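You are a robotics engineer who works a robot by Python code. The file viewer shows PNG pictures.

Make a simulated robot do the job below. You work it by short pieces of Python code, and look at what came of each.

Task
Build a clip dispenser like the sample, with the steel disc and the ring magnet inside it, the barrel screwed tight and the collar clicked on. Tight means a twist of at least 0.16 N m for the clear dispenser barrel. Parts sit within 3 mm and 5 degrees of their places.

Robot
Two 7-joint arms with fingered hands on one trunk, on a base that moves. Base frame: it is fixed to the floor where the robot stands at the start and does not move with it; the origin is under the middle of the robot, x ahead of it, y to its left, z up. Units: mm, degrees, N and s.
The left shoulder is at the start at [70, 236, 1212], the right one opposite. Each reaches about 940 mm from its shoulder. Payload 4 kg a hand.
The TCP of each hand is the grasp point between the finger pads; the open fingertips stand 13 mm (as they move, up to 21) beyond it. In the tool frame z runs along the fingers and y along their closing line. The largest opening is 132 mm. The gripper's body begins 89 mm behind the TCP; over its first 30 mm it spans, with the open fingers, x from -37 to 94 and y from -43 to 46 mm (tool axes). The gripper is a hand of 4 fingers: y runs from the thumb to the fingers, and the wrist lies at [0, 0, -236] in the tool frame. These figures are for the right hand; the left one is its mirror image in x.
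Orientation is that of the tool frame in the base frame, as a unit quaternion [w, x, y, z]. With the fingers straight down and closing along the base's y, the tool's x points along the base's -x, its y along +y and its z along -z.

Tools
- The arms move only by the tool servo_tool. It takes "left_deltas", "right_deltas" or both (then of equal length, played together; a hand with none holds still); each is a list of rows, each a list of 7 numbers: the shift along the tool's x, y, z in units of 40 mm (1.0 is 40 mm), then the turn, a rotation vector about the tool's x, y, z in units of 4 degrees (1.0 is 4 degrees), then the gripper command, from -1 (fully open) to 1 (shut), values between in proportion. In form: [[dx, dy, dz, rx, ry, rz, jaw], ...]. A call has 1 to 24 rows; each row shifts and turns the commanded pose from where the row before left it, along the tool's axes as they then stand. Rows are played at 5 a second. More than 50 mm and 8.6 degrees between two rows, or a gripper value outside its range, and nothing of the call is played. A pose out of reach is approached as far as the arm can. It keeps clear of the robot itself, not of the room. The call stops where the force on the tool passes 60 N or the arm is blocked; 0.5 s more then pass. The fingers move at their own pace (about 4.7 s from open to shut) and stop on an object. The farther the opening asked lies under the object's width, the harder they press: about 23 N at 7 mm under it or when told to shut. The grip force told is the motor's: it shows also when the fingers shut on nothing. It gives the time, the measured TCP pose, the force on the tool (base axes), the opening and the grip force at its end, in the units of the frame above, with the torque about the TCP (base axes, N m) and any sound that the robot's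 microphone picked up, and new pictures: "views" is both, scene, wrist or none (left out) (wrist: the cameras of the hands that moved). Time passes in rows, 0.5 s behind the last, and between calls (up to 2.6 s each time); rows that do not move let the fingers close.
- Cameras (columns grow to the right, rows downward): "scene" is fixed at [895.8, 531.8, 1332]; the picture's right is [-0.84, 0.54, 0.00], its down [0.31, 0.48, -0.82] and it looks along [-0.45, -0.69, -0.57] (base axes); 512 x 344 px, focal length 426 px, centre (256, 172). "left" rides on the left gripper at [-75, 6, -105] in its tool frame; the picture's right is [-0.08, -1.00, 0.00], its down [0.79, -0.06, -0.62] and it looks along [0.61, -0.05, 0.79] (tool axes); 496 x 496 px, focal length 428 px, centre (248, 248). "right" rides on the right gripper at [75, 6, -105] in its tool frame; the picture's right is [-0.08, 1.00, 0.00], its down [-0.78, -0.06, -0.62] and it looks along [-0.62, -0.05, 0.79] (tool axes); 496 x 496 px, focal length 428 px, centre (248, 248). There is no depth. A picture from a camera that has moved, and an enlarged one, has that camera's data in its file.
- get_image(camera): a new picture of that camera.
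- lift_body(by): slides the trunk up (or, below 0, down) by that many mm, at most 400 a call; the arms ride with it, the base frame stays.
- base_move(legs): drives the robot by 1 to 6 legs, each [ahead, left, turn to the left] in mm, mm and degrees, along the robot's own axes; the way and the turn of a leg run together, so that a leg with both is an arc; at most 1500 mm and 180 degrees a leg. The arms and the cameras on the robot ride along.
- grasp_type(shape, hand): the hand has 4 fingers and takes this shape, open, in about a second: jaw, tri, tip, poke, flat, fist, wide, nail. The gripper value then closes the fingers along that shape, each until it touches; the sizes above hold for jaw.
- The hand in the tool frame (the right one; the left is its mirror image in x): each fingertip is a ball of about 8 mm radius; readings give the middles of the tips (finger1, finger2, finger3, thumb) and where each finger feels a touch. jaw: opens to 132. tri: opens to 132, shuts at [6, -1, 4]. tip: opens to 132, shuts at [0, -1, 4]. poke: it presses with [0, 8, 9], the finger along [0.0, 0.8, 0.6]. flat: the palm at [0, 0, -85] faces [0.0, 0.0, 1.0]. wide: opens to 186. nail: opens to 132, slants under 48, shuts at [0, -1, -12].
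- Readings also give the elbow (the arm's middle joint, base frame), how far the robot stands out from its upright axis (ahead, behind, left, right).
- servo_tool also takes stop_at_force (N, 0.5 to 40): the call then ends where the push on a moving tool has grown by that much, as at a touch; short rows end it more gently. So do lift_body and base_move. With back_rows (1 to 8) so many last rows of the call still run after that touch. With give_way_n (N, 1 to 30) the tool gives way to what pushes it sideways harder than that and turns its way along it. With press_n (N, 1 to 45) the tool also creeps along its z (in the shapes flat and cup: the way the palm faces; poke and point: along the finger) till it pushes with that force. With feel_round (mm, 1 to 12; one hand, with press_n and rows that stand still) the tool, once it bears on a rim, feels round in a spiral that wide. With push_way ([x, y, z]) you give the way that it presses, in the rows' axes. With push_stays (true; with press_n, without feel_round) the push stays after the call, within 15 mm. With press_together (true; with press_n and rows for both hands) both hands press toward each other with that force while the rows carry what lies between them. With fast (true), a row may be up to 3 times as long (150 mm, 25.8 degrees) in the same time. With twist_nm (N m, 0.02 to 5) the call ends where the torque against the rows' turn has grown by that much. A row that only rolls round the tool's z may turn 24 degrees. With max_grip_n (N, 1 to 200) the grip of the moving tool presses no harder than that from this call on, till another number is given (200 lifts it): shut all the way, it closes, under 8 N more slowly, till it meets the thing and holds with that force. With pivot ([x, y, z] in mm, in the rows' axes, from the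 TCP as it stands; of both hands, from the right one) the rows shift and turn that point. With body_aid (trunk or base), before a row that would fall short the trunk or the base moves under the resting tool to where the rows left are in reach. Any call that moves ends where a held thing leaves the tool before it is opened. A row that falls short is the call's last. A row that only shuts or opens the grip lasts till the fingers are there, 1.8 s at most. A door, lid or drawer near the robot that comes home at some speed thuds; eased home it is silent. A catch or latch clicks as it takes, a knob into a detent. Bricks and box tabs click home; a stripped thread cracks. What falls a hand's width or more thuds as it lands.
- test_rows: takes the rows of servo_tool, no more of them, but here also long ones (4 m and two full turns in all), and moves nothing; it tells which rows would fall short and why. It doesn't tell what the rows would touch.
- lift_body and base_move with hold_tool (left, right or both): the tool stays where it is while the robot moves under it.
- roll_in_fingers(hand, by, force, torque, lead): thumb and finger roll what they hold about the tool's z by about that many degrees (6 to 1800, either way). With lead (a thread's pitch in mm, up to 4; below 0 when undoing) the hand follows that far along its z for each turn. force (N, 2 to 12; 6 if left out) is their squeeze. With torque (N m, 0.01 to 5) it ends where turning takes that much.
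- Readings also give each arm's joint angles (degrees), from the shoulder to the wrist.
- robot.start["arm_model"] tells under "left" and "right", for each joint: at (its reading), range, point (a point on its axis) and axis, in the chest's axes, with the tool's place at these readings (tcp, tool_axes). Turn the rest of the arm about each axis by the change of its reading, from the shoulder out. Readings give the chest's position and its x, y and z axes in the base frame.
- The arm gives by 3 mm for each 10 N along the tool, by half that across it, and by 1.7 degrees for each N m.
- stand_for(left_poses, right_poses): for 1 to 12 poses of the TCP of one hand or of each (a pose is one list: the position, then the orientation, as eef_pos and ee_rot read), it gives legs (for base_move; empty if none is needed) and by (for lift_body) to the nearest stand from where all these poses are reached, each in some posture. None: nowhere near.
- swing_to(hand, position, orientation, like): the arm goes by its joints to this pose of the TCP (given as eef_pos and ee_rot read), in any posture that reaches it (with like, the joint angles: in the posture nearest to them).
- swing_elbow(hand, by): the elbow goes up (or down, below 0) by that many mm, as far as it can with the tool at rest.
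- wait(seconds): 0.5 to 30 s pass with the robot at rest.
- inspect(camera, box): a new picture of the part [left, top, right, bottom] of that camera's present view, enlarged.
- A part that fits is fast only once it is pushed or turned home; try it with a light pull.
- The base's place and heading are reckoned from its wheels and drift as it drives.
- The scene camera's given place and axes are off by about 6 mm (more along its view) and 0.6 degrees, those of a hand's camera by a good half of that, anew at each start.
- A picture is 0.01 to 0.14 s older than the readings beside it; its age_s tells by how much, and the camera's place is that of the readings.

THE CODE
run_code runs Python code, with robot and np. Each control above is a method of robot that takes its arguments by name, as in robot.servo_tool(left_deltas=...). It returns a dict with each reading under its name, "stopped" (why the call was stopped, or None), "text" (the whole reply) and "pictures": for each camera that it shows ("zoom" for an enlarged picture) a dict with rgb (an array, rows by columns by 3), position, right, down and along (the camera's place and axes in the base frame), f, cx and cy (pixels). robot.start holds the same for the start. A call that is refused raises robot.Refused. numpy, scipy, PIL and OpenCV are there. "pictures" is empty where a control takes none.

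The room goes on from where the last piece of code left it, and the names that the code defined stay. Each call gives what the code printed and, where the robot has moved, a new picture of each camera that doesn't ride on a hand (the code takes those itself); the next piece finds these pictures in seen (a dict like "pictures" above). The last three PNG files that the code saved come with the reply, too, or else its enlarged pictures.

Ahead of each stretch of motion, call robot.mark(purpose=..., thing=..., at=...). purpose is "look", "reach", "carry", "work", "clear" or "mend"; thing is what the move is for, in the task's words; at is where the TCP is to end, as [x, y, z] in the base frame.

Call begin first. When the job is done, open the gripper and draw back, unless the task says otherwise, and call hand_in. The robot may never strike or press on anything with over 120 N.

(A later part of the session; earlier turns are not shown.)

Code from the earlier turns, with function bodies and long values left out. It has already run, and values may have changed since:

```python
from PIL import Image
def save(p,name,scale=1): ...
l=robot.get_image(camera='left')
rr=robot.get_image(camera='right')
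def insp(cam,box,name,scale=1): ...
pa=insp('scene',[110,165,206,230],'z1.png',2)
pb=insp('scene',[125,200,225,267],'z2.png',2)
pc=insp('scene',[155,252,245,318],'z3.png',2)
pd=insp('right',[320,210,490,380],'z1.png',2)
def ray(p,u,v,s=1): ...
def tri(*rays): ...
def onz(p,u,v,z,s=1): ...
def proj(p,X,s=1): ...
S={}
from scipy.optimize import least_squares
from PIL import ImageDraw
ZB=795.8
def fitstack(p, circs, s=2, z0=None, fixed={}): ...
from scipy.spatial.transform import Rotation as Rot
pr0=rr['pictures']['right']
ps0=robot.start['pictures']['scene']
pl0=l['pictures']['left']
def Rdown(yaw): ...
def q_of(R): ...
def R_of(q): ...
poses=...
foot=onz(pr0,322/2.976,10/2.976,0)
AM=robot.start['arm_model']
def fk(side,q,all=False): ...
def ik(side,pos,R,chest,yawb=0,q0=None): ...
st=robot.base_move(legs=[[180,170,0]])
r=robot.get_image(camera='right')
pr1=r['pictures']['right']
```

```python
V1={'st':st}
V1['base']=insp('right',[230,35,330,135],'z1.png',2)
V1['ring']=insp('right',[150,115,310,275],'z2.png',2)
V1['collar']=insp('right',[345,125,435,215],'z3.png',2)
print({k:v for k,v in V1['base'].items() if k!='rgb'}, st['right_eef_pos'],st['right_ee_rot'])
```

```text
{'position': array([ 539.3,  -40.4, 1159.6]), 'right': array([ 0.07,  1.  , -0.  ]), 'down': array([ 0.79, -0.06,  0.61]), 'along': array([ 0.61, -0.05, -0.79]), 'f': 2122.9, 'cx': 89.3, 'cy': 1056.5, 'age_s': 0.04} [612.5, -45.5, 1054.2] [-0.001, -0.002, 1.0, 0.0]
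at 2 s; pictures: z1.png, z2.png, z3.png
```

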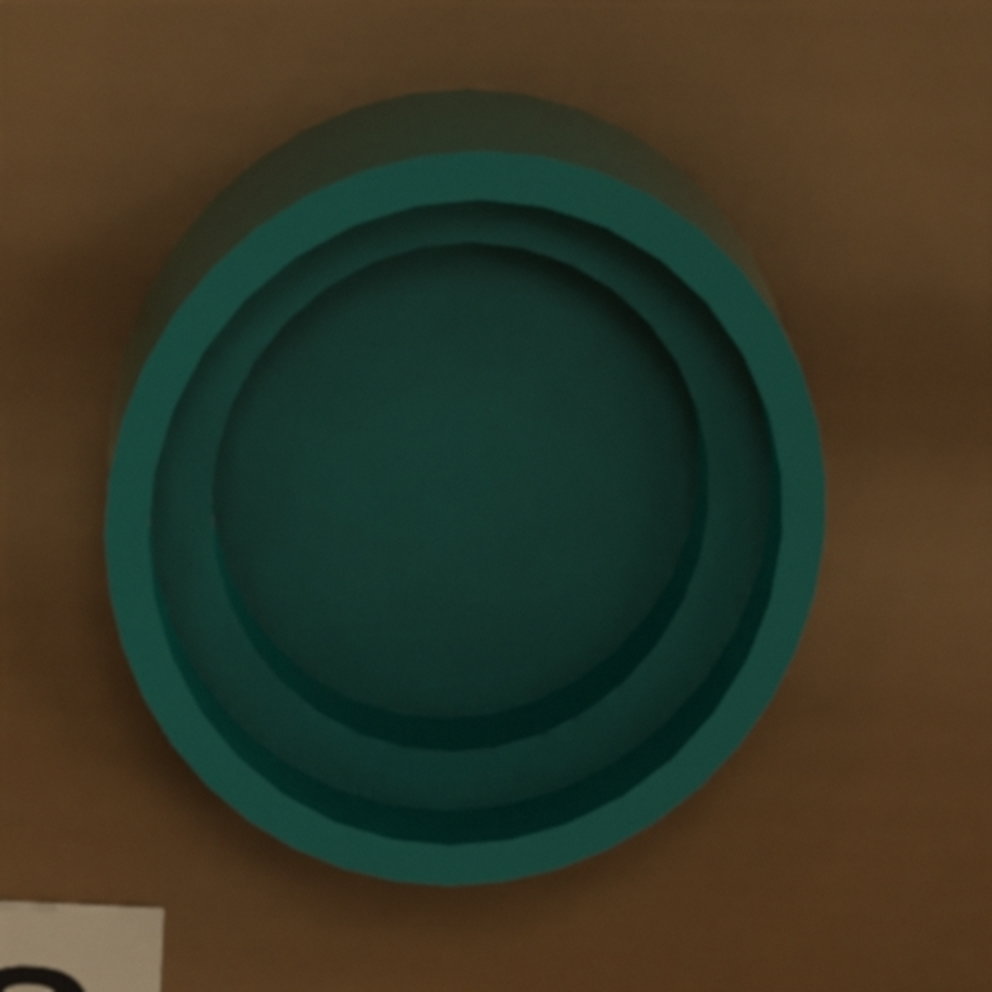

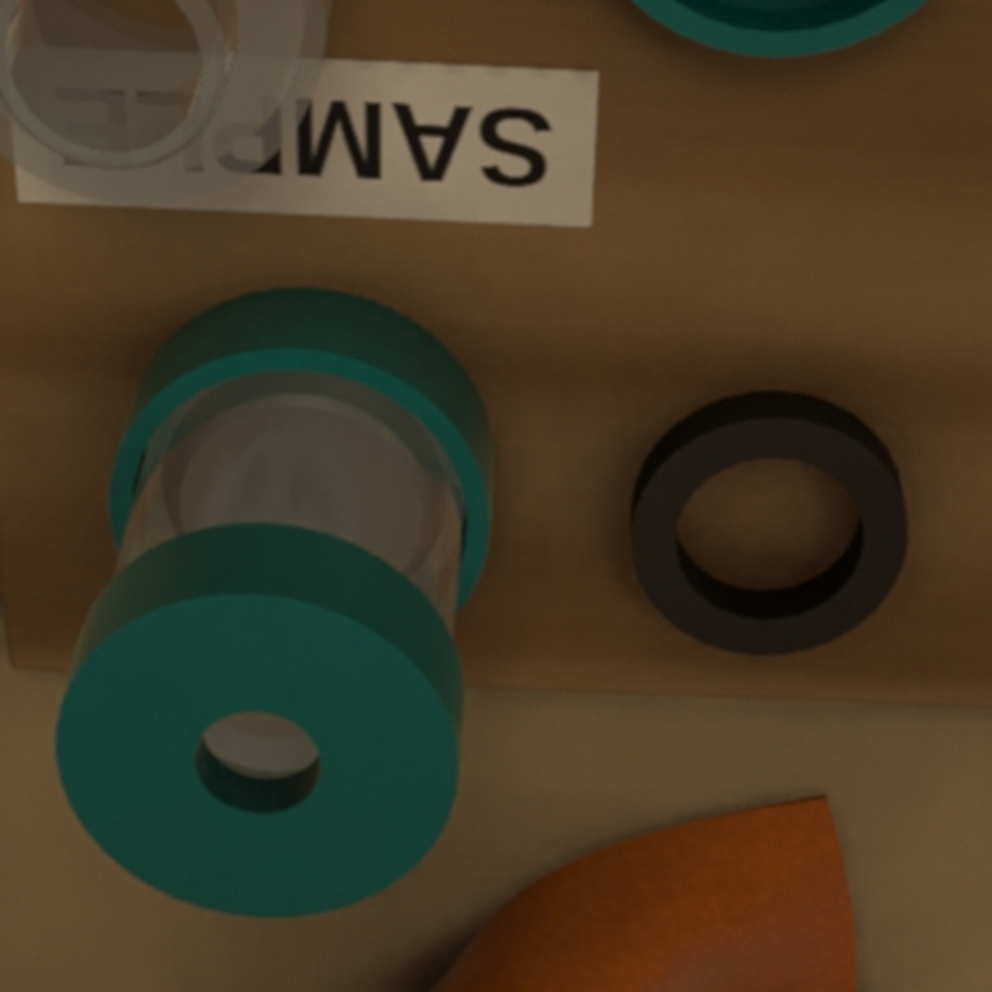

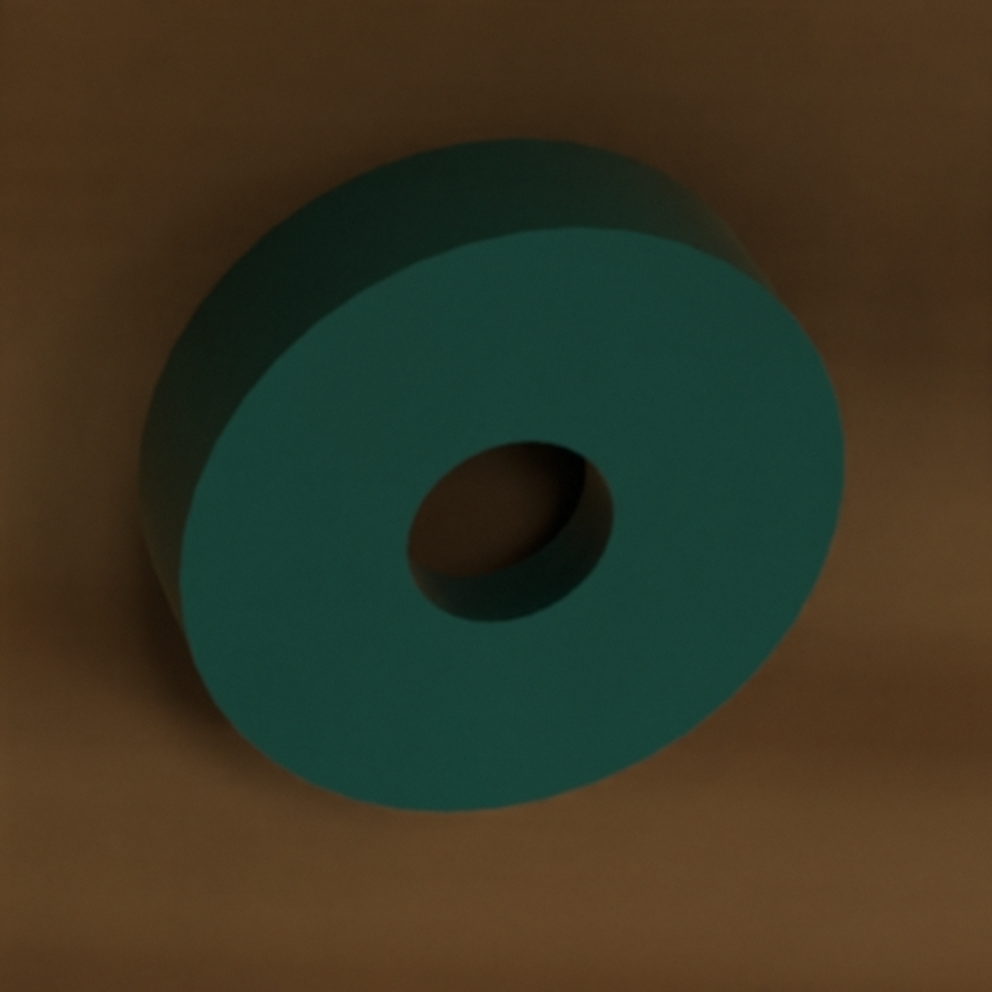

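```python
print('base',fitstack(V1['base'],[('R','H',[(104,535),(485,151),(826,505),(450,886)]),('r1','H',[(150,527),(482,200),(782,505),(452,845)]),('r2','h1',[(213,505),(470,243),(708,485),(452,751)])],fixed={'H':20}))
print('ring',fitstack(V1['ring'],[('R','H',[(631,535),(772,418),(908,530),(765,656)]),('r','H',[(677,535),(772,458),(863,535),(768,619)])],fixed={'H':8}))
print('sample',fitstack(V1['ring'],[('R','H',[(55,745),(245,594),(459,765),(272,918)]),('r','H',[(195,760),(255,711),(321,765),(261,813)])],fixed={'H':81.5}))
print('collar',fitstack(V1['collar'],[('R','H',[(180,585),(580,226),(845,460),(445,812)]),('r','H',[(407,550),(532,441),(614,513),(490,622)])],fixed={'H':17}))
print([onz(V1['ring'],u,v,ZB,2) for u,v in [(599,71),(591,227),(18,202)]])
def pose(s,side='right'): return np.array(s[side+'_eef_pos'],float),R_of(s[side+'_ee_rot'])
def jaw(w): return float(np.clip(1-2*w/132,-1,1))
def rows_from(p0,R0,seq):
    rows=[]
    for p,R,j in seq:
        p=np.array(p,float)
        rows.append([float(v) for v in np.r_[R0.inv().apply(p-p0)/40,(R0.inv()*R).as_rotvec(degrees=True)/4,j]]);p0,R0=p,R
    return rows
def bez(P,t):
    P=[np.array(p,float) for p in P]
    while len(P)>1: P=[a*(1-t)+b*t for a,b in zip(P,P[1:])]
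    return P[0]
def ease(t,k=0.6): return (1-k)*t+k*(t*t*(3-2*t))
def curve(p0,R0,ctrl,R1,n,j,k=0.6,rot=(0,1)):
    ts=np.linspace(0,1,201);pts=np.array([bez([p0]+list(ctrl),t) for t in ts])
    L=np.r_[0,np.cumsum(np.linalg.norm(np.diff(pts,axis=0),axis=1))]+1e-9*ts
    rv=(R0.inv()*R1).as_rotvec();seq=[]
    for i in range(1,n+1):
        s=ease(i/n,k);t=np.interp(s*L[-1],L,ts)
        a=ease(float(np.clip((i/n-rot[0])/(rot[1]-rot[0]),0,1)),0.3)
        seq.append((bez([p0]+list(ctrl),t),R0*Rot.from_rotvec(rv*a),j[i-1] if hasattr(j,'__len__') else j))
    return seq
def yaw_of(R):
    x=R.apply([1,0,0]);return float(np.degrees(np.arctan2(-x[1],-x[0])))
def show(s,side='right'):
    p,R=pose(s,side)
    print('t',s['time_s'],'stopped',s['stopped'],'pos',p,'yaw %.1f'%yaw_of(R),'tilt',np.degrees(R.apply([0,0,1])[:2]))
    for ln in s['text'].split('\n'):
        if not ln.startswith(('left_' if side=='right' else 'right_','time_s','chest axes','stands','trunk',side+'_eef',side+'_ee_',side+'_elbow')): print('  ',ln)
p0,R0=pose(st)
seq=curve(p0,R0,[[700,130,1020],[714,150,862]],Rdown(66),14,jaw(62))
rows=rows_from(p0,R0,seq);print(np.array(rows));print(robot.test_rows(right_deltas=rows)['text'])
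```

```text
base (array([648.86, -26.56]), {'R': 28.66, 'r1': 25.14, 'r2': 20.07, 'h1': 12.09}, 0.04)
ring (array([760.45, -32.28]), {'R': 21.74, 'r': 14.66}, 0.08)
sample (array([ 744.29, -102.75]), {'R': 26.63, 'r': 8.36}, 0.06)
collar (array([732.  ,  74.09]), {'R': 26.67, 'r': 8.28}, 0.05)
[array([685.6 , -53.41, 795.8 ]), array([709.35, -56.41, 795.8 ]), array([ 699.27, -140.06,  795.8 ])]
[[-0.13  0.26  0.05  0.   -0.   -0.89  0.06]
 [-0.21  0.35  0.09  0.   -0.   -1.02  0.06]
 [-0.29  0.42  0.13  0.   -0.   -1.13  0.06]
 [-0.36  0.45  0.19  0.   -0.   -1.22  0.06]
 [-0.43  0.44  0.25  0.   -0.   -1.28  0.06]
 [-0.48  0.41  0.33  0.   -0.   -1.33  0.06]
 [-0.49  0.34  0.41  0.   -0.   -1.35  0.06]
 [-0.47  0.26  0.49  0.   -0.   -1.35  0.06]
 [-0.41  0.18  0.55  0.   -0.   -1.33  0.06]
 [-0.33  0.11  0.57  0.   -0.   -1.28  0.06]
 [-0.24  0.05  0.55  0.   -0.   -1.22  0.06]
 [-0.16  0.02  0.5   0.   -0.   -1.13  0.06]
 [-0.1  -0.    0.41  0.   -0.   -1.02  0.06]
 [-0.05 -0.01  0.29  0.   -0.   -0.89  0.06]]
every row is in reach
right fingertips at the last pose, as now bent (base frame): [[635.0, 159.0, 858.0], [644.0, 180.0, 858.0], [654.0, 201.0, 858.0], [780.0, 119.0, 859.0]]
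at 2 s; pictures: scene
```

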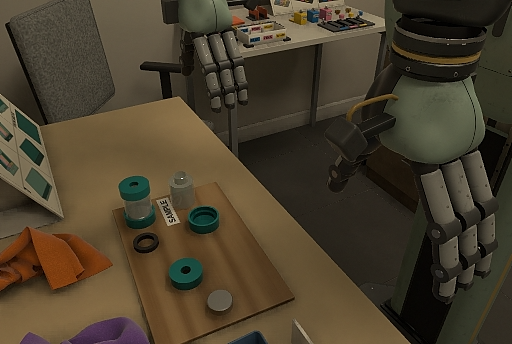

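```python
LOG=[]
def play(seq,side='right',frm=None,**kw):
    global st
    p0,R0=pose(st,side) if frm is None else frm
    rows=rows_from(p0,R0,seq)
    st=robot.servo_tool(**{side+'_deltas':rows},**kw);LOG.append(st);return st
p0,R0=pose(st)
robot.mark(purpose='reach',thing='steel disc',at=[712,151,810])
play(curve(p0,R0,[[700,130,1020],[712,151,850]],Rdown(66),14,jaw(60)),views='wrist');show(st)
V2={'st':st,'full':st['pictures']['right']};save(V2['full'],'r.png',2)
V2['scene']=insp('scene',[150,220,300,320],'z1.png',2)
```

```text
t 6.1 stopped None pos [710.  151.6 851.4] yaw 66.1 tilt [-0.19 -0.12]
   right_wrist_force: [-0.2, -0.8, 0.9]
   right_wrist_torque: [0.02, -0.01, 0.01]
   right_grip_width: 60.2
   right_finger_force: 0.0
   right_shape: jaw
   right_fingertips: [[22.9, 38.1, 5.2], [0.9, 37.7, 5.4], [-23.1, 38.2, 5.0], [0.5, -38.8, 2.7]]
   right_joint angles: [108.6, 5.3, -126.2, 90.9, -55.5, 17.9, 19.3]
   right joints allow a turn about the tool's z of: [160.0, -200.0]
   robot x, y, heading: [176.1, 173.6, 0.3]
   chest position: [181.9, 171.5, 1210.9]
at 6 s; pictures: scene, r.png, z1.png
```

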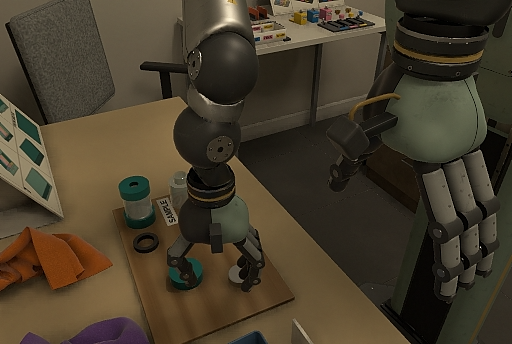

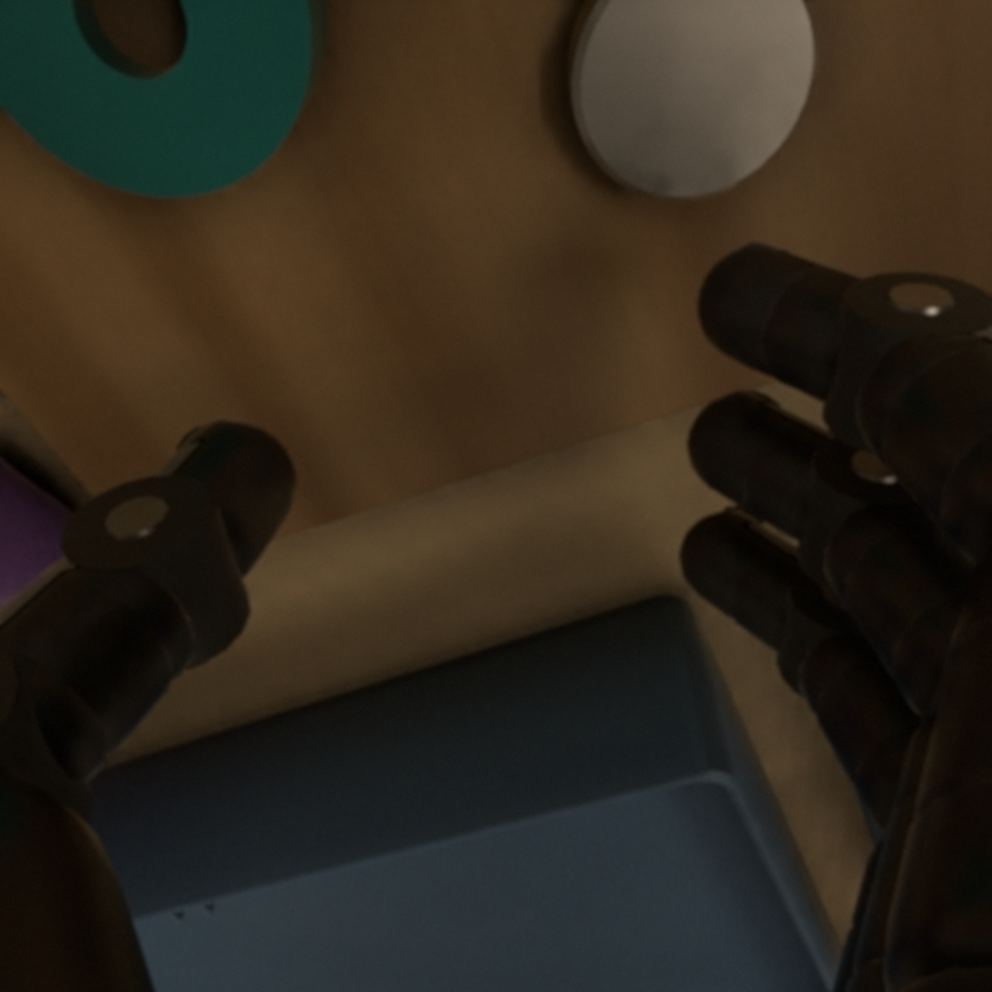

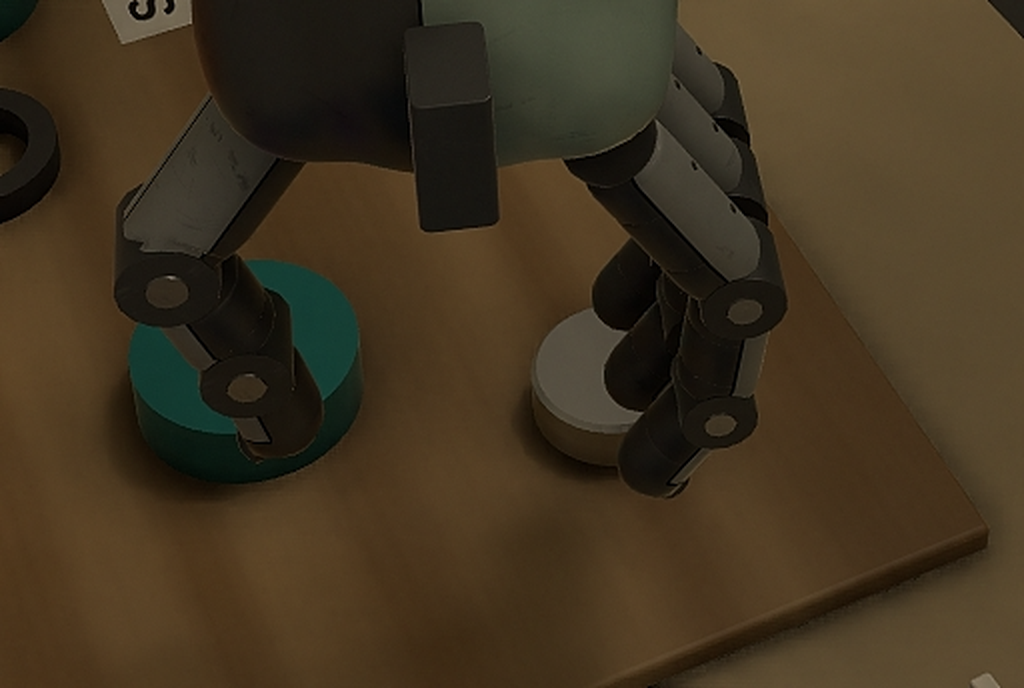

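```python
print(st['text'])
V2['disc']=insp('right',[270,0,430,160],'z1.png',2)
V2['sdisc']=insp('scene',[205,252,271,296],'z2.png',2)
V2['sall']=insp('scene',[90,160,260,274],'z3.png',2)
print(proj(ps0,[710,151.6,851.4]),onz(ps0,238,273,808))
```

```text
time_s: 6.1
left_eef_pos: [625.5, 358.6, 1068.5]
left_ee_rot: [-0.001, -0.003, 1.0, -0.001]
left_wrist_force: [0.0, 0.3, -1.0]
left_wrist_torque: [-0.05, 0.01, -0.01]
left_grip_width: 131.7
left_finger_force: 0.0
left_shape: jaw
left_fingertips: [[-22.9, 73.9, 4.2], [0.0, 73.9, 5.5], [23.3, 74.3, 5.4], [0.3, -75.9, 3.7]]
left_joint angles: [129.1, 39.8, -107.1, 118.6, -83.8, 30.0, -104.0]
left_elbow: [470.7, 608.0, 1384.9]
right_eef_pos: [710.0, 151.6, 851.4]
right_ee_rot: [-0.002, -0.545, 0.838, 0.0]
right_wrist_force: [-0.2, -0.8, 0.9]
right_wrist_torque: [0.02, -0.01, 0.01]
right_grip_width: 60.2
right_finger_force: 0.0
right_shape: jaw
right_fingertips: [[22.9, 38.1, 5.2], [0.9, 37.7, 5.4], [-23.1, 38.2, 5.0], [0.5, -38.8, 2.7]]
right_joint angles: [108.6, 5.3, -126.2, 90.9, -55.5, 17.9, 19.3]
right_elbow: [588.1, -70.3, 1304.7]
right joints allow a turn about the tool's z of: [160.0, -200.0]
trunk travel left (down, up): [-692.0, 248.0]
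robot x, y, heading: [176.1, 173.6, 0.3]
stands out: [604.0, 288.0, 510.0, 314.0]
chest position: [181.9, 171.5, 1210.9]
chest axes: [[1.0, 0.0041, -0.0038], [-0.0041, 1.0, -0.0009], [0.0038, 0.0009, 1.0]]
[[221.77 279.11]] [665.06 120.24 808.  ]
at 6 s; pictures: z1.png, z2.png, z3.png
```

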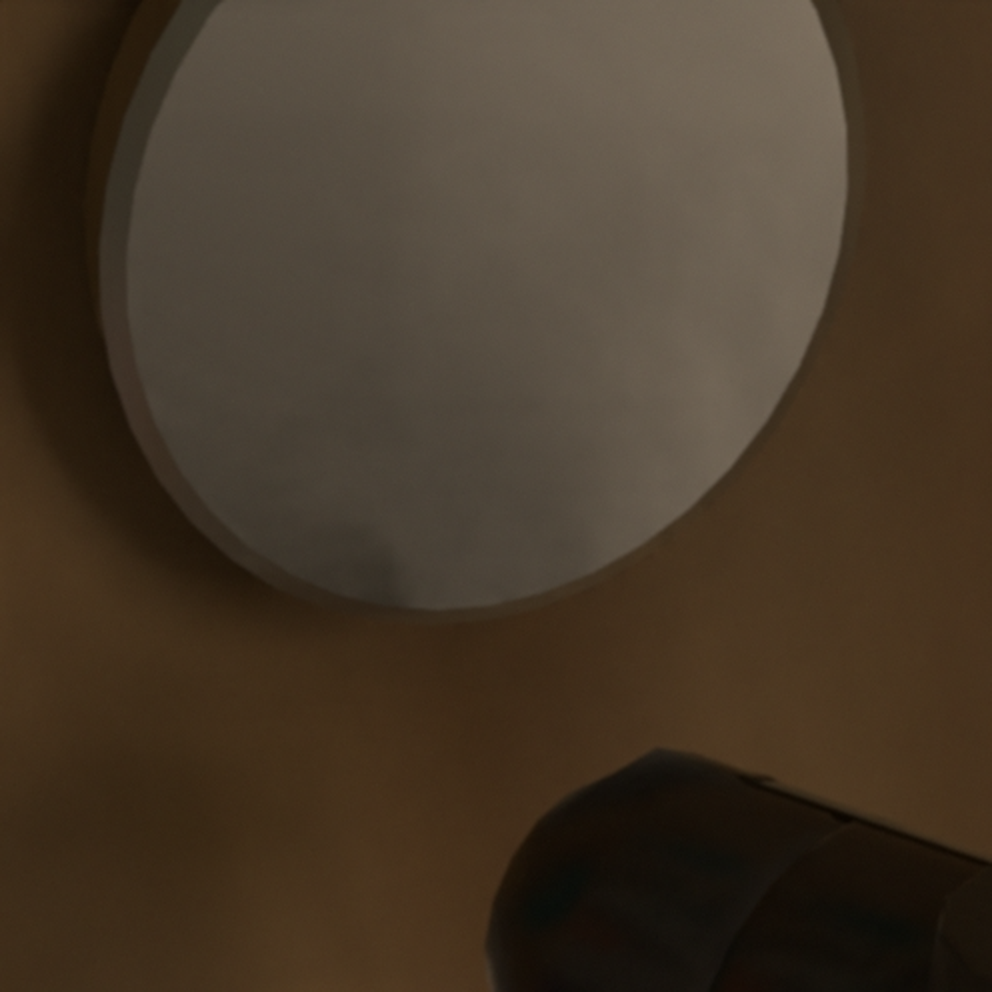

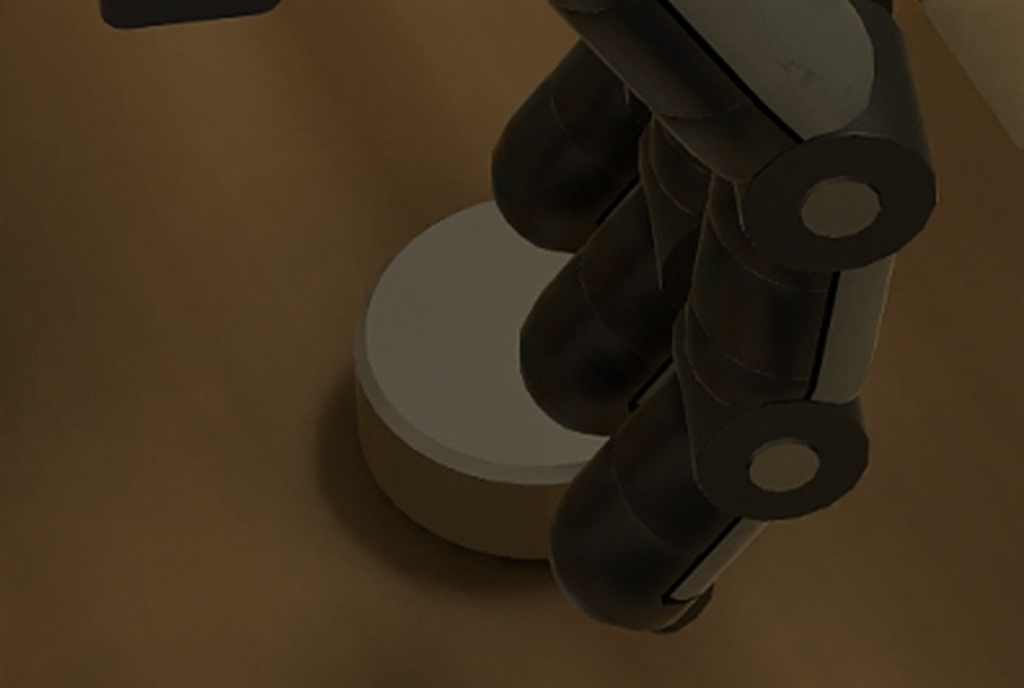

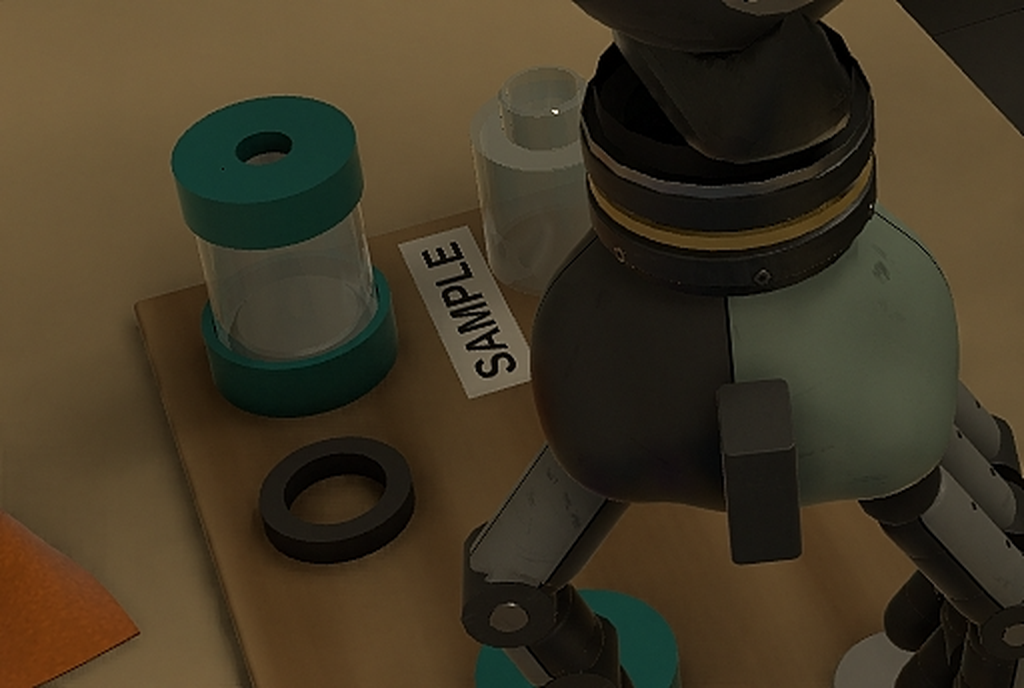

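```python
print(fitstack(V2['disc'],[('r','H',[(127,265),(218,2),(813,2),(848,150),(800,365),(690,508),(450,610),(250,548),(155,428)])],fixed={'H':12}))
print(fitstack(V2['sdisc'],[('r','H',[(365,335),(400,247),(490,201),(430,435),(540,466)]),('R','b',[(530,558),(400,510)])],fixed={'H':12}))
print('collar',fitstack(V2['full'],[('R','H',[(0,108),(170,198),(280,145),(314,45),(80,175)]),('r','H',[(147,79),(187,25),(75,5)])],fixed={'H':17}))
def sphere_outline(p,c,r):
    o=np.array(p['position']);d=c-o;L=np.linalg.norm(d);d/=L
    a=np.cross(d,[0.3,0.1,1]);a/=np.linalg.norm(a);b=np.cross(d,a);t=np.linspace(0,2*np.pi,60)
    return c-d*r*r/L+r*np.sqrt(1-r*r/L/L)*(np.outer(np.cos(t),a)+np.outer(np.sin(t),b))
def circle(x,y,z,r,n=72):
    t=np.linspace(0,2*np.pi,n,endpoint=False);return np.stack([x+r*np.cos(t),y+r*np.sin(t),z+0*t],1)
def overlay(p,curves,name,s=2,gain=1.6):
    im=Image.fromarray(np.clip(255*(p['rgb']/255.)**(1/gain),0,255).astype(np.uint8));im=im.resize((im.width*s,im.height*s),Image.LANCZOS);d=ImageDraw.Draw(im)
    for i,c in enumerate(curves):
        for u,v in proj(p,c,s): d.ellipse([u-1,v-1,u+1,v+1],fill=['red','yellow','cyan','magenta','white'][i%5])
    im.save(name)
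def tips(s,side='right'):
    p,R=pose(s,side);return p+R.apply(np.array(s[side+'_fingertips']))
overlay(V2['full'],[sphere_outline(V2['full'],c,8) for c in tips(st)],'z1.png')
overlay(V2['scene'],[sphere_outline(V2['scene'],c,8) for c in tips(st)],'z2.png')
```

```text
(array([662.43, 127.63]), {'r': 18.11}, 0.04)
(array([662.03, 121.52]), {'r': 18.55, 'R': 20.34}, 0.16)
collar (array([732.47,  78.97]), {'R': 26.32, 'r': 8.01}, 0.18)
at 6 s; pictures: z1.png, z2.png
```

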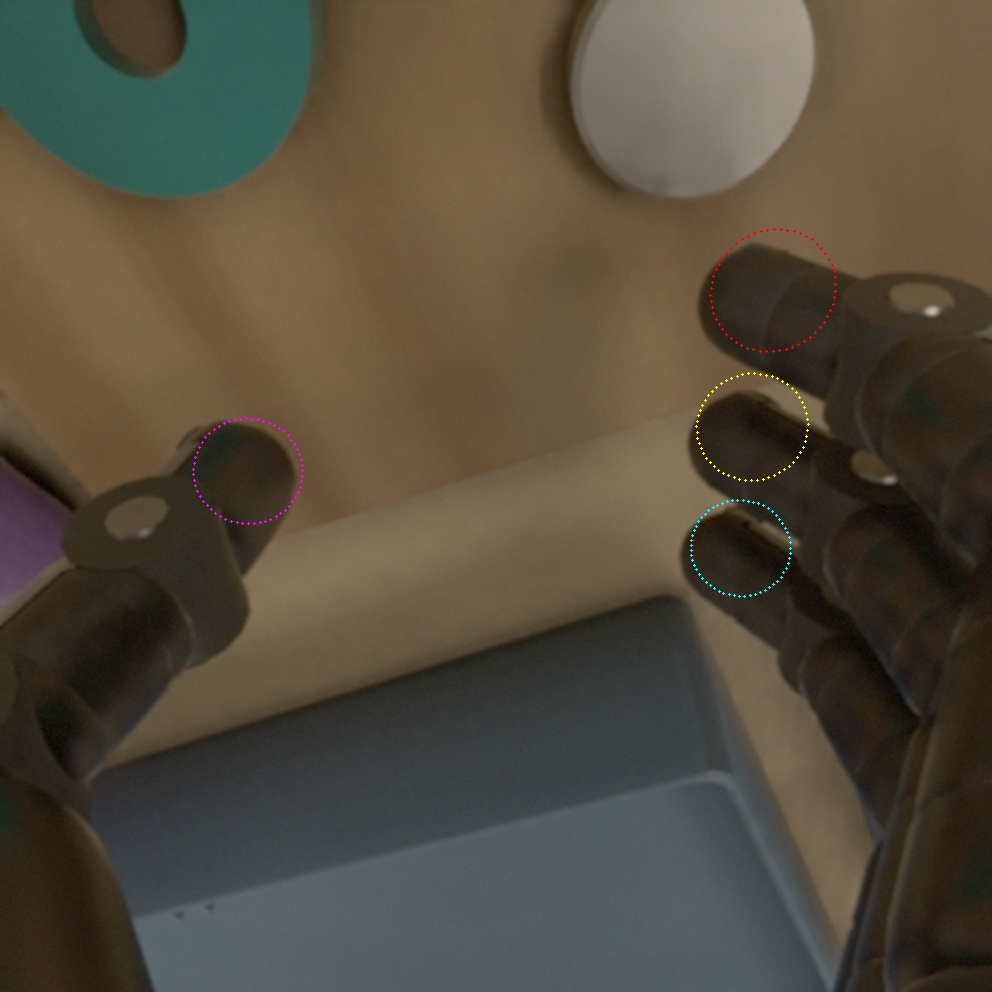

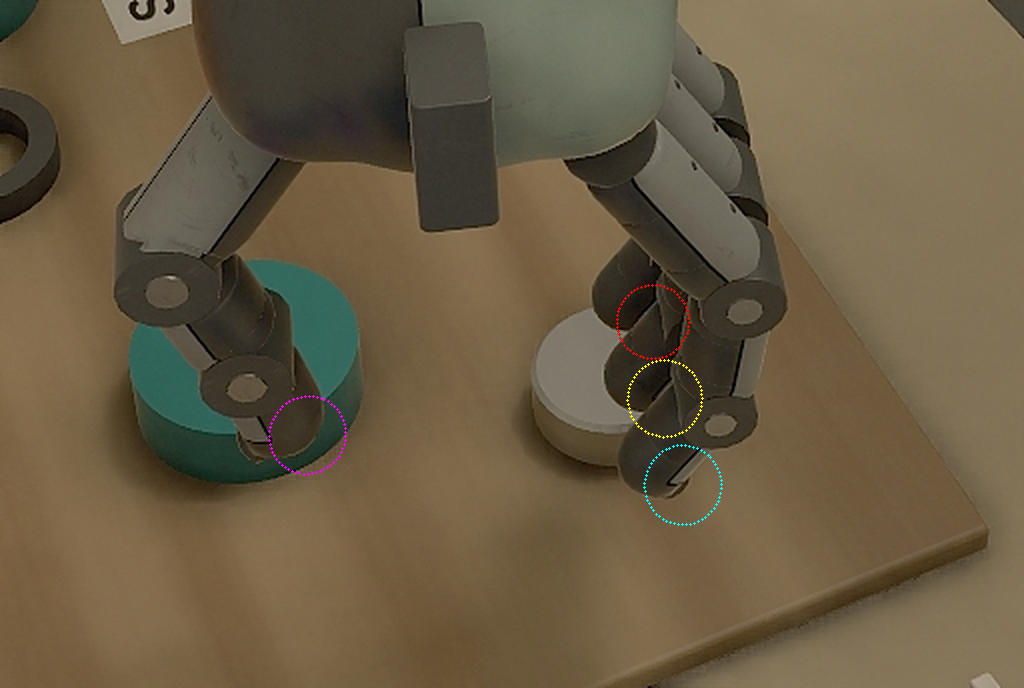

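```python
V2['f']=insp('right',[300,110,500,310],'z1.png',2);overlay(V2['f'],[],'z1.png',gain=2.0)
V2['t']=insp('right',[60,190,170,300],'z2.png',2);overlay(V2['t'],[],'z2.png',gain=2.0)
V2['sth']=insp('scene',[160,252,226,296],'z3.png',2);overlay(V2['sth'],[],'z3.png',gain=2.0)
```

```text
Traceback (most recent call last):
  File "code15", line 2, in <module>
    V2['f']=insp('right',[300,110,500,310],'z1.png',2);overlay(V2['f'],[],'z1.png',gain=2.0)
            ~~~~^^^^^^^^^^^^^^^^^^^^^^^^^^^^^^^^^^^^^^
  File "code2", line 3, in insp
    r=robot.inspect(camera=cam,box=[int(b) for b in box]); p=r['pictures']['zoom']; save(p,name,scale); return p
Refused: 500 is not a number from 0 to 496
at 6 s; pictures: none, as the robot has not moved
```

```python
V2['f']=insp('right',[290,110,490,310],'z1.png',2);overlay(V2['f'],[],'z1.png',gain=2.0)
V2['t']=insp('right',[60,190,170,300],'z2.png',2);overlay(V2['t'],[],'z2.png',gain=2.0)
V2['sth']=insp('scene',[160,252,226,296],'z3.png',2);overlay(V2['sth'],[],'z3.png',gain=2.0)
```

```text
at 6 s; pictures: z1.png, z2.png, z3.png
```

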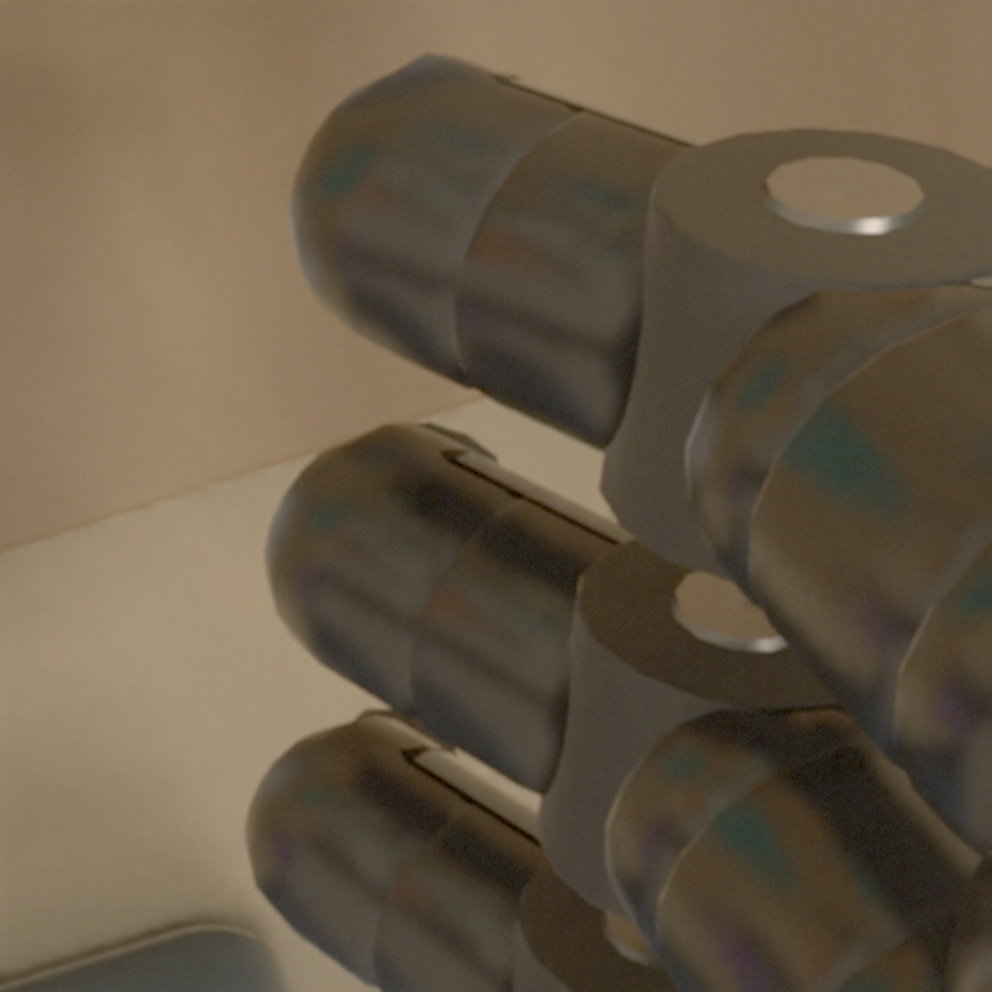

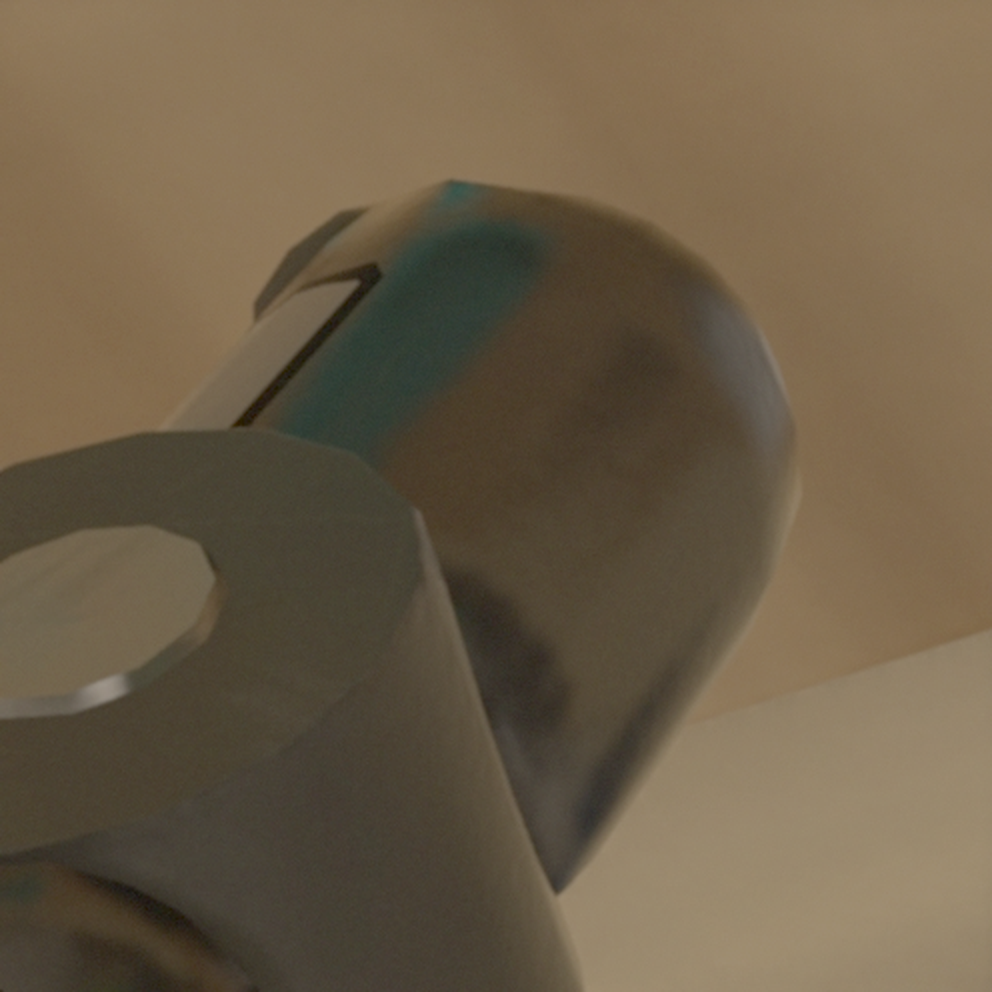

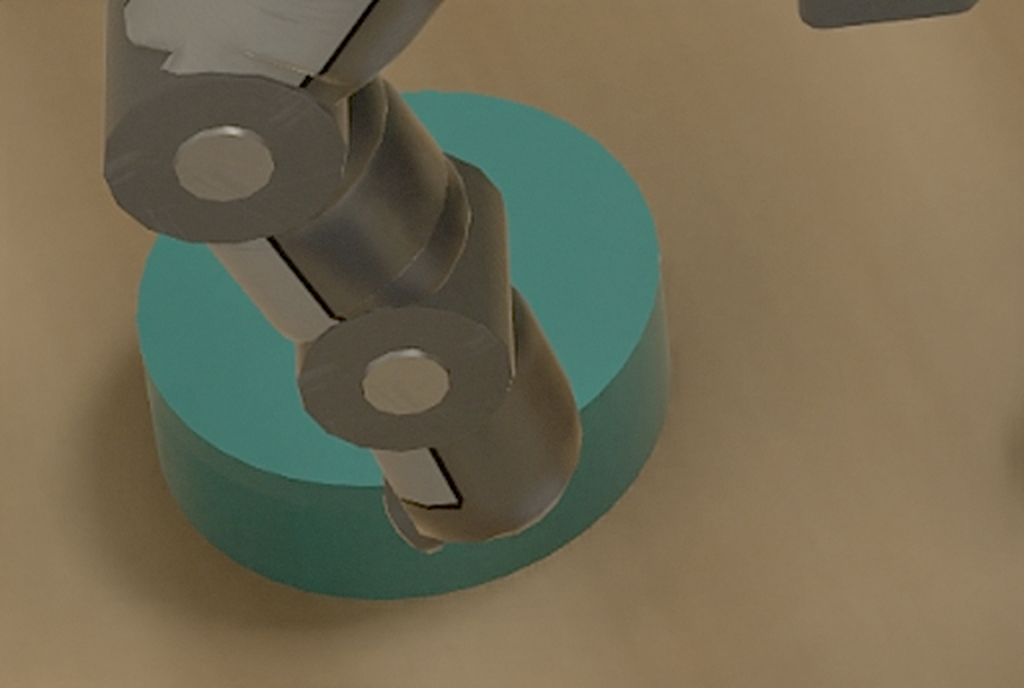

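```python
PAR={}  # name -> (value, prior mean, prior sd)
def par(n,v,sd):
    v=np.atleast_1d(np.array(v,float));PAR[n]=[v.copy(),v.copy(),np.ones_like(v)*sd]
par('hand',np.zeros(6),np.array([2.5,2.5,3.5,.3,.3,.3]));par('scene',np.zeros(6),np.array([6,6,9,.6,.6,.6]))
par('zb',796,20)
for n,v in dict(base=(650,-28),barrel=(655,-111),sample=(746,-106),ring=(762,-35),collar=(734,73),disc0=(714,150),disc=(662,124),L1=(677,-139),L2=(700,-141),L3=(687,-55),L4=(710,-57)).items(): par(n,v,50)
for n,v in dict(bR=28.7,bH=20,br1=25.2,bh1=12,br2=20.1,bh2=4,aR=24.8,aH=51.5,an=14,aHn=64.5,cR=26.7,cH=17,cr=8.3,sH=81.5,sh=64,rR=21.8,rr=14.7,rH=8,dr=18.3,dR=19.6,dH=12,dh=10.7).items(): par(n,v,3)
par('tipr',8,0.3)
VIEW={}
def view(n,s,sd=(.4,.4,.4,.1,.1,.1)): VIEW[n]=s;par('v'+n,np.zeros(6),np.array(sd))
view('0',robot.start,(4,4,.6,.1,.1,.5));view('1',V1['st']);view('2',V2['st'])
def cur(): return {k:v[0] for k,v in PAR.items()}
def cam(p,v,P=None):
    P=P or cur();A=np.stack([p['right'],p['down'],p['along']],1);o=np.array(p['position'],float)
    e=P['scene'] if v=='s' else P['hand']
    o=o+A@e[:3];A=A@Rot.from_rotvec(e[3:],degrees=True).as_matrix()
    if v not in('s','h'):
        e=P['v'+v];c=pose(VIEW[v])[0];Rv=Rot.from_rotvec(e[3:],degrees=True).as_matrix()
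        o=c+Rv@(o-c)+e[:3];A=Rv@A
    q=dict(p);q.update(position=o,right=A[:,0],down=A[:,1],along=A[:,2]);return q
def rays(c,pts,s=2):
    pts=np.array(pts,float)/s
    d=c['along']+np.outer((pts[:,0]-c['cx'])/c['f'],c['right'])+np.outer((pts[:,1]-c['cy'])/c['f'],c['down'])
    return d/np.linalg.norm(d,axis=1,keepdims=True)
def plane(c,pts,z,s=2):
    d=rays(c,pts,s);return c['position']+d*((z-c['position'][2])/d[:,2])[:,None]
OBS=[]
def oc(v,p,obj,*cs):
    for rn,zn,pts in cs: OBS.append(('c',v,p,obj,rn,zn,pts))
def op(v,p,**k):
    for n,uv in k.items(): OBS.append(('p',v,p,n,uv))
def ot(v,p,vw,i,pts): OBS.append(('t',v,p,vw,i,pts))
def resid(P,split=False):
    out=[];cache={}
    for o in OBS:
        k=id(o[2])
        if k not in cache: cache[k]=cam(o[2],o[1],P)
        c=cache[k]
        if o[0]=='c':
            z=P['zb'][0]+(0 if o[5]=='b' else P[o[5]][0]);q=plane(c,o[6],z)
            out.append((np.linalg.norm(q[:,:2]-P[o[3]],axis=1)-P[o[4]][0])/.15)
        elif o[0]=='p': out.append((plane(c,[o[4]],P['zb'][0]+.2)[0,:2]-P[o[3]])/.25)
        else:
            t=tips(VIEW[o[3]])[o[4]]+P['v'+o[3]][:3]
            out.append((np.linalg.norm(np.cross(t-c['position'],rays(c,o[5])),axis=1)-P['tipr'][0])/.6)
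    return out if split else np.concatenate(out)
def solve(verbose=True):
    ks=list(PAR);ix=np.cumsum([0]+[len(PAR[k][0]) for k in ks])
    x0,m,sd=[np.concatenate([PAR[k][i] for k in ks]) for i in range(3)]
    un=lambda x:{k:x[a:b] for k,a,b in zip(ks,ix,ix[1:])}
    o=least_squares(lambda x:np.r_[resid(un(x)),(x-m)/sd],x0,loss='soft_l1',f_scale=2,x_scale='jac')
    S_=un(np.sqrt(np.diag(np.linalg.inv(o.jac.T@o.jac))))
    for k,v in un(o.x).items():
        PAR[k][0]=v.copy()
        if verbose: print(k,v,'+-',S_[k],end='; ')
    print('\nrms',np.sqrt(np.mean(o.fun**2)))
oc('s',S['base'],'base',('bR','bH',[(238,310),(525,116),(770,272),(480,463)]),('bR','b',[(495,602)]),('br1','bH',[(271,305),(525,136),(738,275),(480,441)]),('br1','bh1',[(525,191)]),('br2','bh1',[(525,219),(325,350),(694,330)]),('br2','bh2',[(525,274)]))
oc('s',S['barrel'],'barrel',('aR','aH',[(306,225),(480,328),(697,195)]),('aR','b',[(530,645)]),('an','aHn',[(378,135),(500,59),(606,115),(485,189)]),('an','aH',[(490,273)]))
oc('s',S['sample'],'sample',('bR','bH',[(343,490),(490,573),(709,435)]),('bR','b',[(520,667)]),('cR','sH',[(285,170),(500,45),(640,120),(420,252)]),('cR','sh',[(440,343)]),('cr','sH',[(408,152),(472,113),(519,139),(455,178)]))
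oc('s',pb,'ring',('rR','rH',[(82,445),(235,332),(342,405),(190,511)]),('rR','b',[(195,548)]),('rr','rH',[(124,436),(228,360),(299,408),(197,482)]),('rr','b',[(230,397)]))
oc('s',pc,'collar',('cR','cH',[(187,212),(385,59),(539,172),(340,324)]),('cR','b',[(355,401)]),('cr','cH',[(308,194),(370,146),(418,183),(356,229)]))
oc('s',pc,'disc0',('dr','dH',[(594,500),(728,393),(848,490),(715,600)]),('dR','dh',[(585,510),(716,614),(858,500)]))
oc('s',V2['sdisc'],'disc',('dr','dH',[(365,335),(400,247),(490,201),(430,435),(540,466)]))
op('s',pa,L1=(612,342),L2=(492,375),L3=(747,608),L4=(617,646));op('0',pd,L1=(106,323),L2=(86,414),L3=(541,337),L4=(510,429));op('1',V1['ring'],L3=(599,71),L4=(591,227),L2=(18,202))
oc('0',pd,'sample',('cR','sH',[(202,905),(375,795),(499,870),(325,976)]))
oc('0',pd,'barrel',('an','aHn',[(340,524),(437,445),(271,470)]),('aR','b',[(283,117)]))
oc('1',V1['base'],'base',('bR','bH',[(104,535),(485,151),(826,505),(450,886)]),('br1','bH',[(150,527),(482,200),(782,505),(452,845)]),('br2','bh1',[(213,505),(470,243),(708,485),(452,751)]),('bR','b',[(470,89)]),('br2','bh2',[(450,717)]),('br1','bh1',[(450,811)]))
oc('1',V1['ring'],'ring',('rR','rH',[(631,535),(772,418),(908,530),(765,656)]),('rr','rH',[(677,535),(772,458),(863,535),(768,619)]),('rR','b',[(772,390)]),('rr','b',[(768,591)]))
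oc('1',V1['ring'],'sample',('cR','sH',[(55,745),(245,594),(459,765),(272,918)]),('cr','sH',[(195,760),(255,711),(321,765),(261,813)]),('bR','b',[(300,287)]),('cR','sh',[(255,523)]))
oc('1',V1['collar'],'collar',('cR','cH',[(180,585),(580,226),(845,460),(445,812)]),('cr','cH',[(407,550),(532,441),(614,513),(490,622)]),('cR','b',[(520,138)]))
oc('2',V2['disc'],'disc',('dr','dH',[(127,265),(218,2),(813,2),(848,150),(800,365),(690,508),(450,610),(250,548),(155,428)]))
oc('2',V2['full'],'collar',('cR','cH',[(0,108),(170,198),(314,45)]),('cr','cH',[(147,79),(187,25)]))
ot('2',V2['f'],'2',0,[(292,210),(330,112),(312,288),(385,76)]);ot('2',V2['f'],'2',1,[(265,555),(300,475),(285,620),(360,435)]);ot('2',V2['f'],'2',2,[(246,832),(275,765),(258,883),(320,732)])
ot('2',V2['t'],'2',3,[(799,470),(755,315),(650,224),(550,193)])
ot('s',V2['sdisc'],'2',0,[(491,175),(512,228),(555,250)]);ot('s',V2['sdisc'],'2',1,[(520,355),(545,412),(590,435)]);ot('s',V2['sdisc'],'2',2,[(551,540),(575,603),(630,629)]);ot('s',V2['sth'],'2',3,[(581,435),(548,513),(480,542)])
solve()
```

```text
hand [ 0.9  -1.78 -0.34 -0.    0.13 -0.  ] +- [0.37 0.39 0.64 0.1  0.13 0.14]; scene [ 5.37  1.95 -2.82 -0.22 -0.08 -0.13] +- [1.52 1.02 1.54 0.07 0.13 0.1 ]; zb [790.44] +- [0.69]; base [648.54 -24.2 ] +- [0.5  0.47]; barrel [ 653.56 -106.94] +- [0.67 0.61]; sample [ 745.06 -101.44] +- [0.7  0.61]; ring [760.95 -29.98] +- [0.59 0.57]; collar [732.61  77.76] +- [0.43 0.48]; disc0 [712.67 156.24] +- [0.43 0.5 ]; disc [660.44 127.33] +- [0.41 0.43]; L1 [ 675.63 -136.16] +- [0.77 0.67]; L2 [ 699.2  -138.92] +- [0.78 0.68]; L3 [685.58 -51.43] +- [0.59 0.54]; L4 [709.55 -54.26] +- [0.61 0.57]; bR [28.99] +- [0.08]; bH [19.96] +- [0.11]; br1 [25.43] +- [0.07]; bh1 [12.01] +- [0.14]; br2 [20.3] +- [0.08]; bh2 [4.01] +- [0.17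]; aR [24.89] +- [0.12]; aH [51.58] +- [0.21]; an [14.04] +- [0.09]; aHn [64.99] +- [0.2]; cR [26.95] +- [0.07]; cH [17.41] +- [0.14]; cr [8.43] +- [0.04]; sH [82.43] +- [0.22]; sh [64.9] +- [0.22]; rR [21.98] +- [0.07]; rr [14.88] +- [0.06]; rH [8.8] +- [0.1]; dr [18.44] +- [0.07]; dR [19.82] +- [0.12]; dH [13.82] +- [0.28]; dh [12.55] +- [0.4]; tipr [8.31] +- [0.2]; v0 [-2.4  -1.85  0.02 -0.05 -0.06  0.2 ] +- [1.05 1.31 0.5  0.09 0.09 0.17]; v1 [-0.05  0.19 -0.02  0.06  0.06 -0.06] +- [0.37 0.38 0.34 0.09 0.09 0.1 ]; v2 [ 0.09 -0.19  0.02  0.   -0.    0.06] +- [0.37 0.39 0.37 0.1  0.1  0.1 ]; 
rms 0.687176215845105
at 6 s; pictures: none, as the robot has not moved
```

```python
def G(n):
    v=PAR[n][0];return v.copy() if len(v)>1 else float(v[0])
def hand_pic(): return robot.get_image(camera='right')['pictures']['right']
def sbox(X,w=66):
    u,v=proj(cam(ps0,'s'),X)[0];h=w*344/512
    return [round(u-w/2),round(v-h/2),round(u+w/2),round(v+h/2)]
d=G('disc');robot.mark(purpose='reach',thing='steel disc',at=[float(d[0]),float(d[1]),805])
p0,R0=pose(st)
play(curve(p0,R0,[[d[0],d[1],850],[d[0],d[1],822]],Rdown(66),7,jaw(54)),views='wrist');show(st)
V3={'st':st,'full':st['pictures']['right']}
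c=cam(V3['full'],'h');zb=G('zb')
overlay(c,[circle(*d,zb+G('dH'),G('dr')),circle(*d,zb+1.3,G('dR'))]+[sphere_outline(c,t,8.2) for t in tips(st)],'r.png')
V3['s']=insp('scene',sbox([*d,zb+15],80),'z1.png',2);c=cam(V3['s'],'s')
overlay(c,[circle(*d,zb+G('dH'),G('dr')),circle(*d,zb+1.3,G('dR'))]+[sphere_outline(c,t,8.2) for t in tips(st)],'z1.png')
```

```text
t 8.0 stopped None pos [662.3 126.5 822.4] yaw 66.1 tilt [-0.06  0.1 ]
   right_wrist_force: [0.8, 0.6, -0.5]
   right_wrist_torque: [0.0, 0.0, -0.02]
   right_grip_width: 54.2
   right_finger_force: 0.0
   right_shape: jaw
   right_fingertips: [[22.6, 34.1, 4.9], [0.9, 36.0, 6.2], [-22.8, 34.7, 4.8], [-0.2, -37.2, 4.0]]
   right_joint angles: [107.3, 10.1, -127.5, 102.6, -53.0, 9.5, 24.1]
   right joints allow a turn about the tool's z of: [160.0, -200.0]
   robot x, y, heading: [176.1, 173.6, 0.3]
   chest position: [181.8, 171.4, 1211.6]
at 8 s; pictures: scene, r.png, z1.png
```

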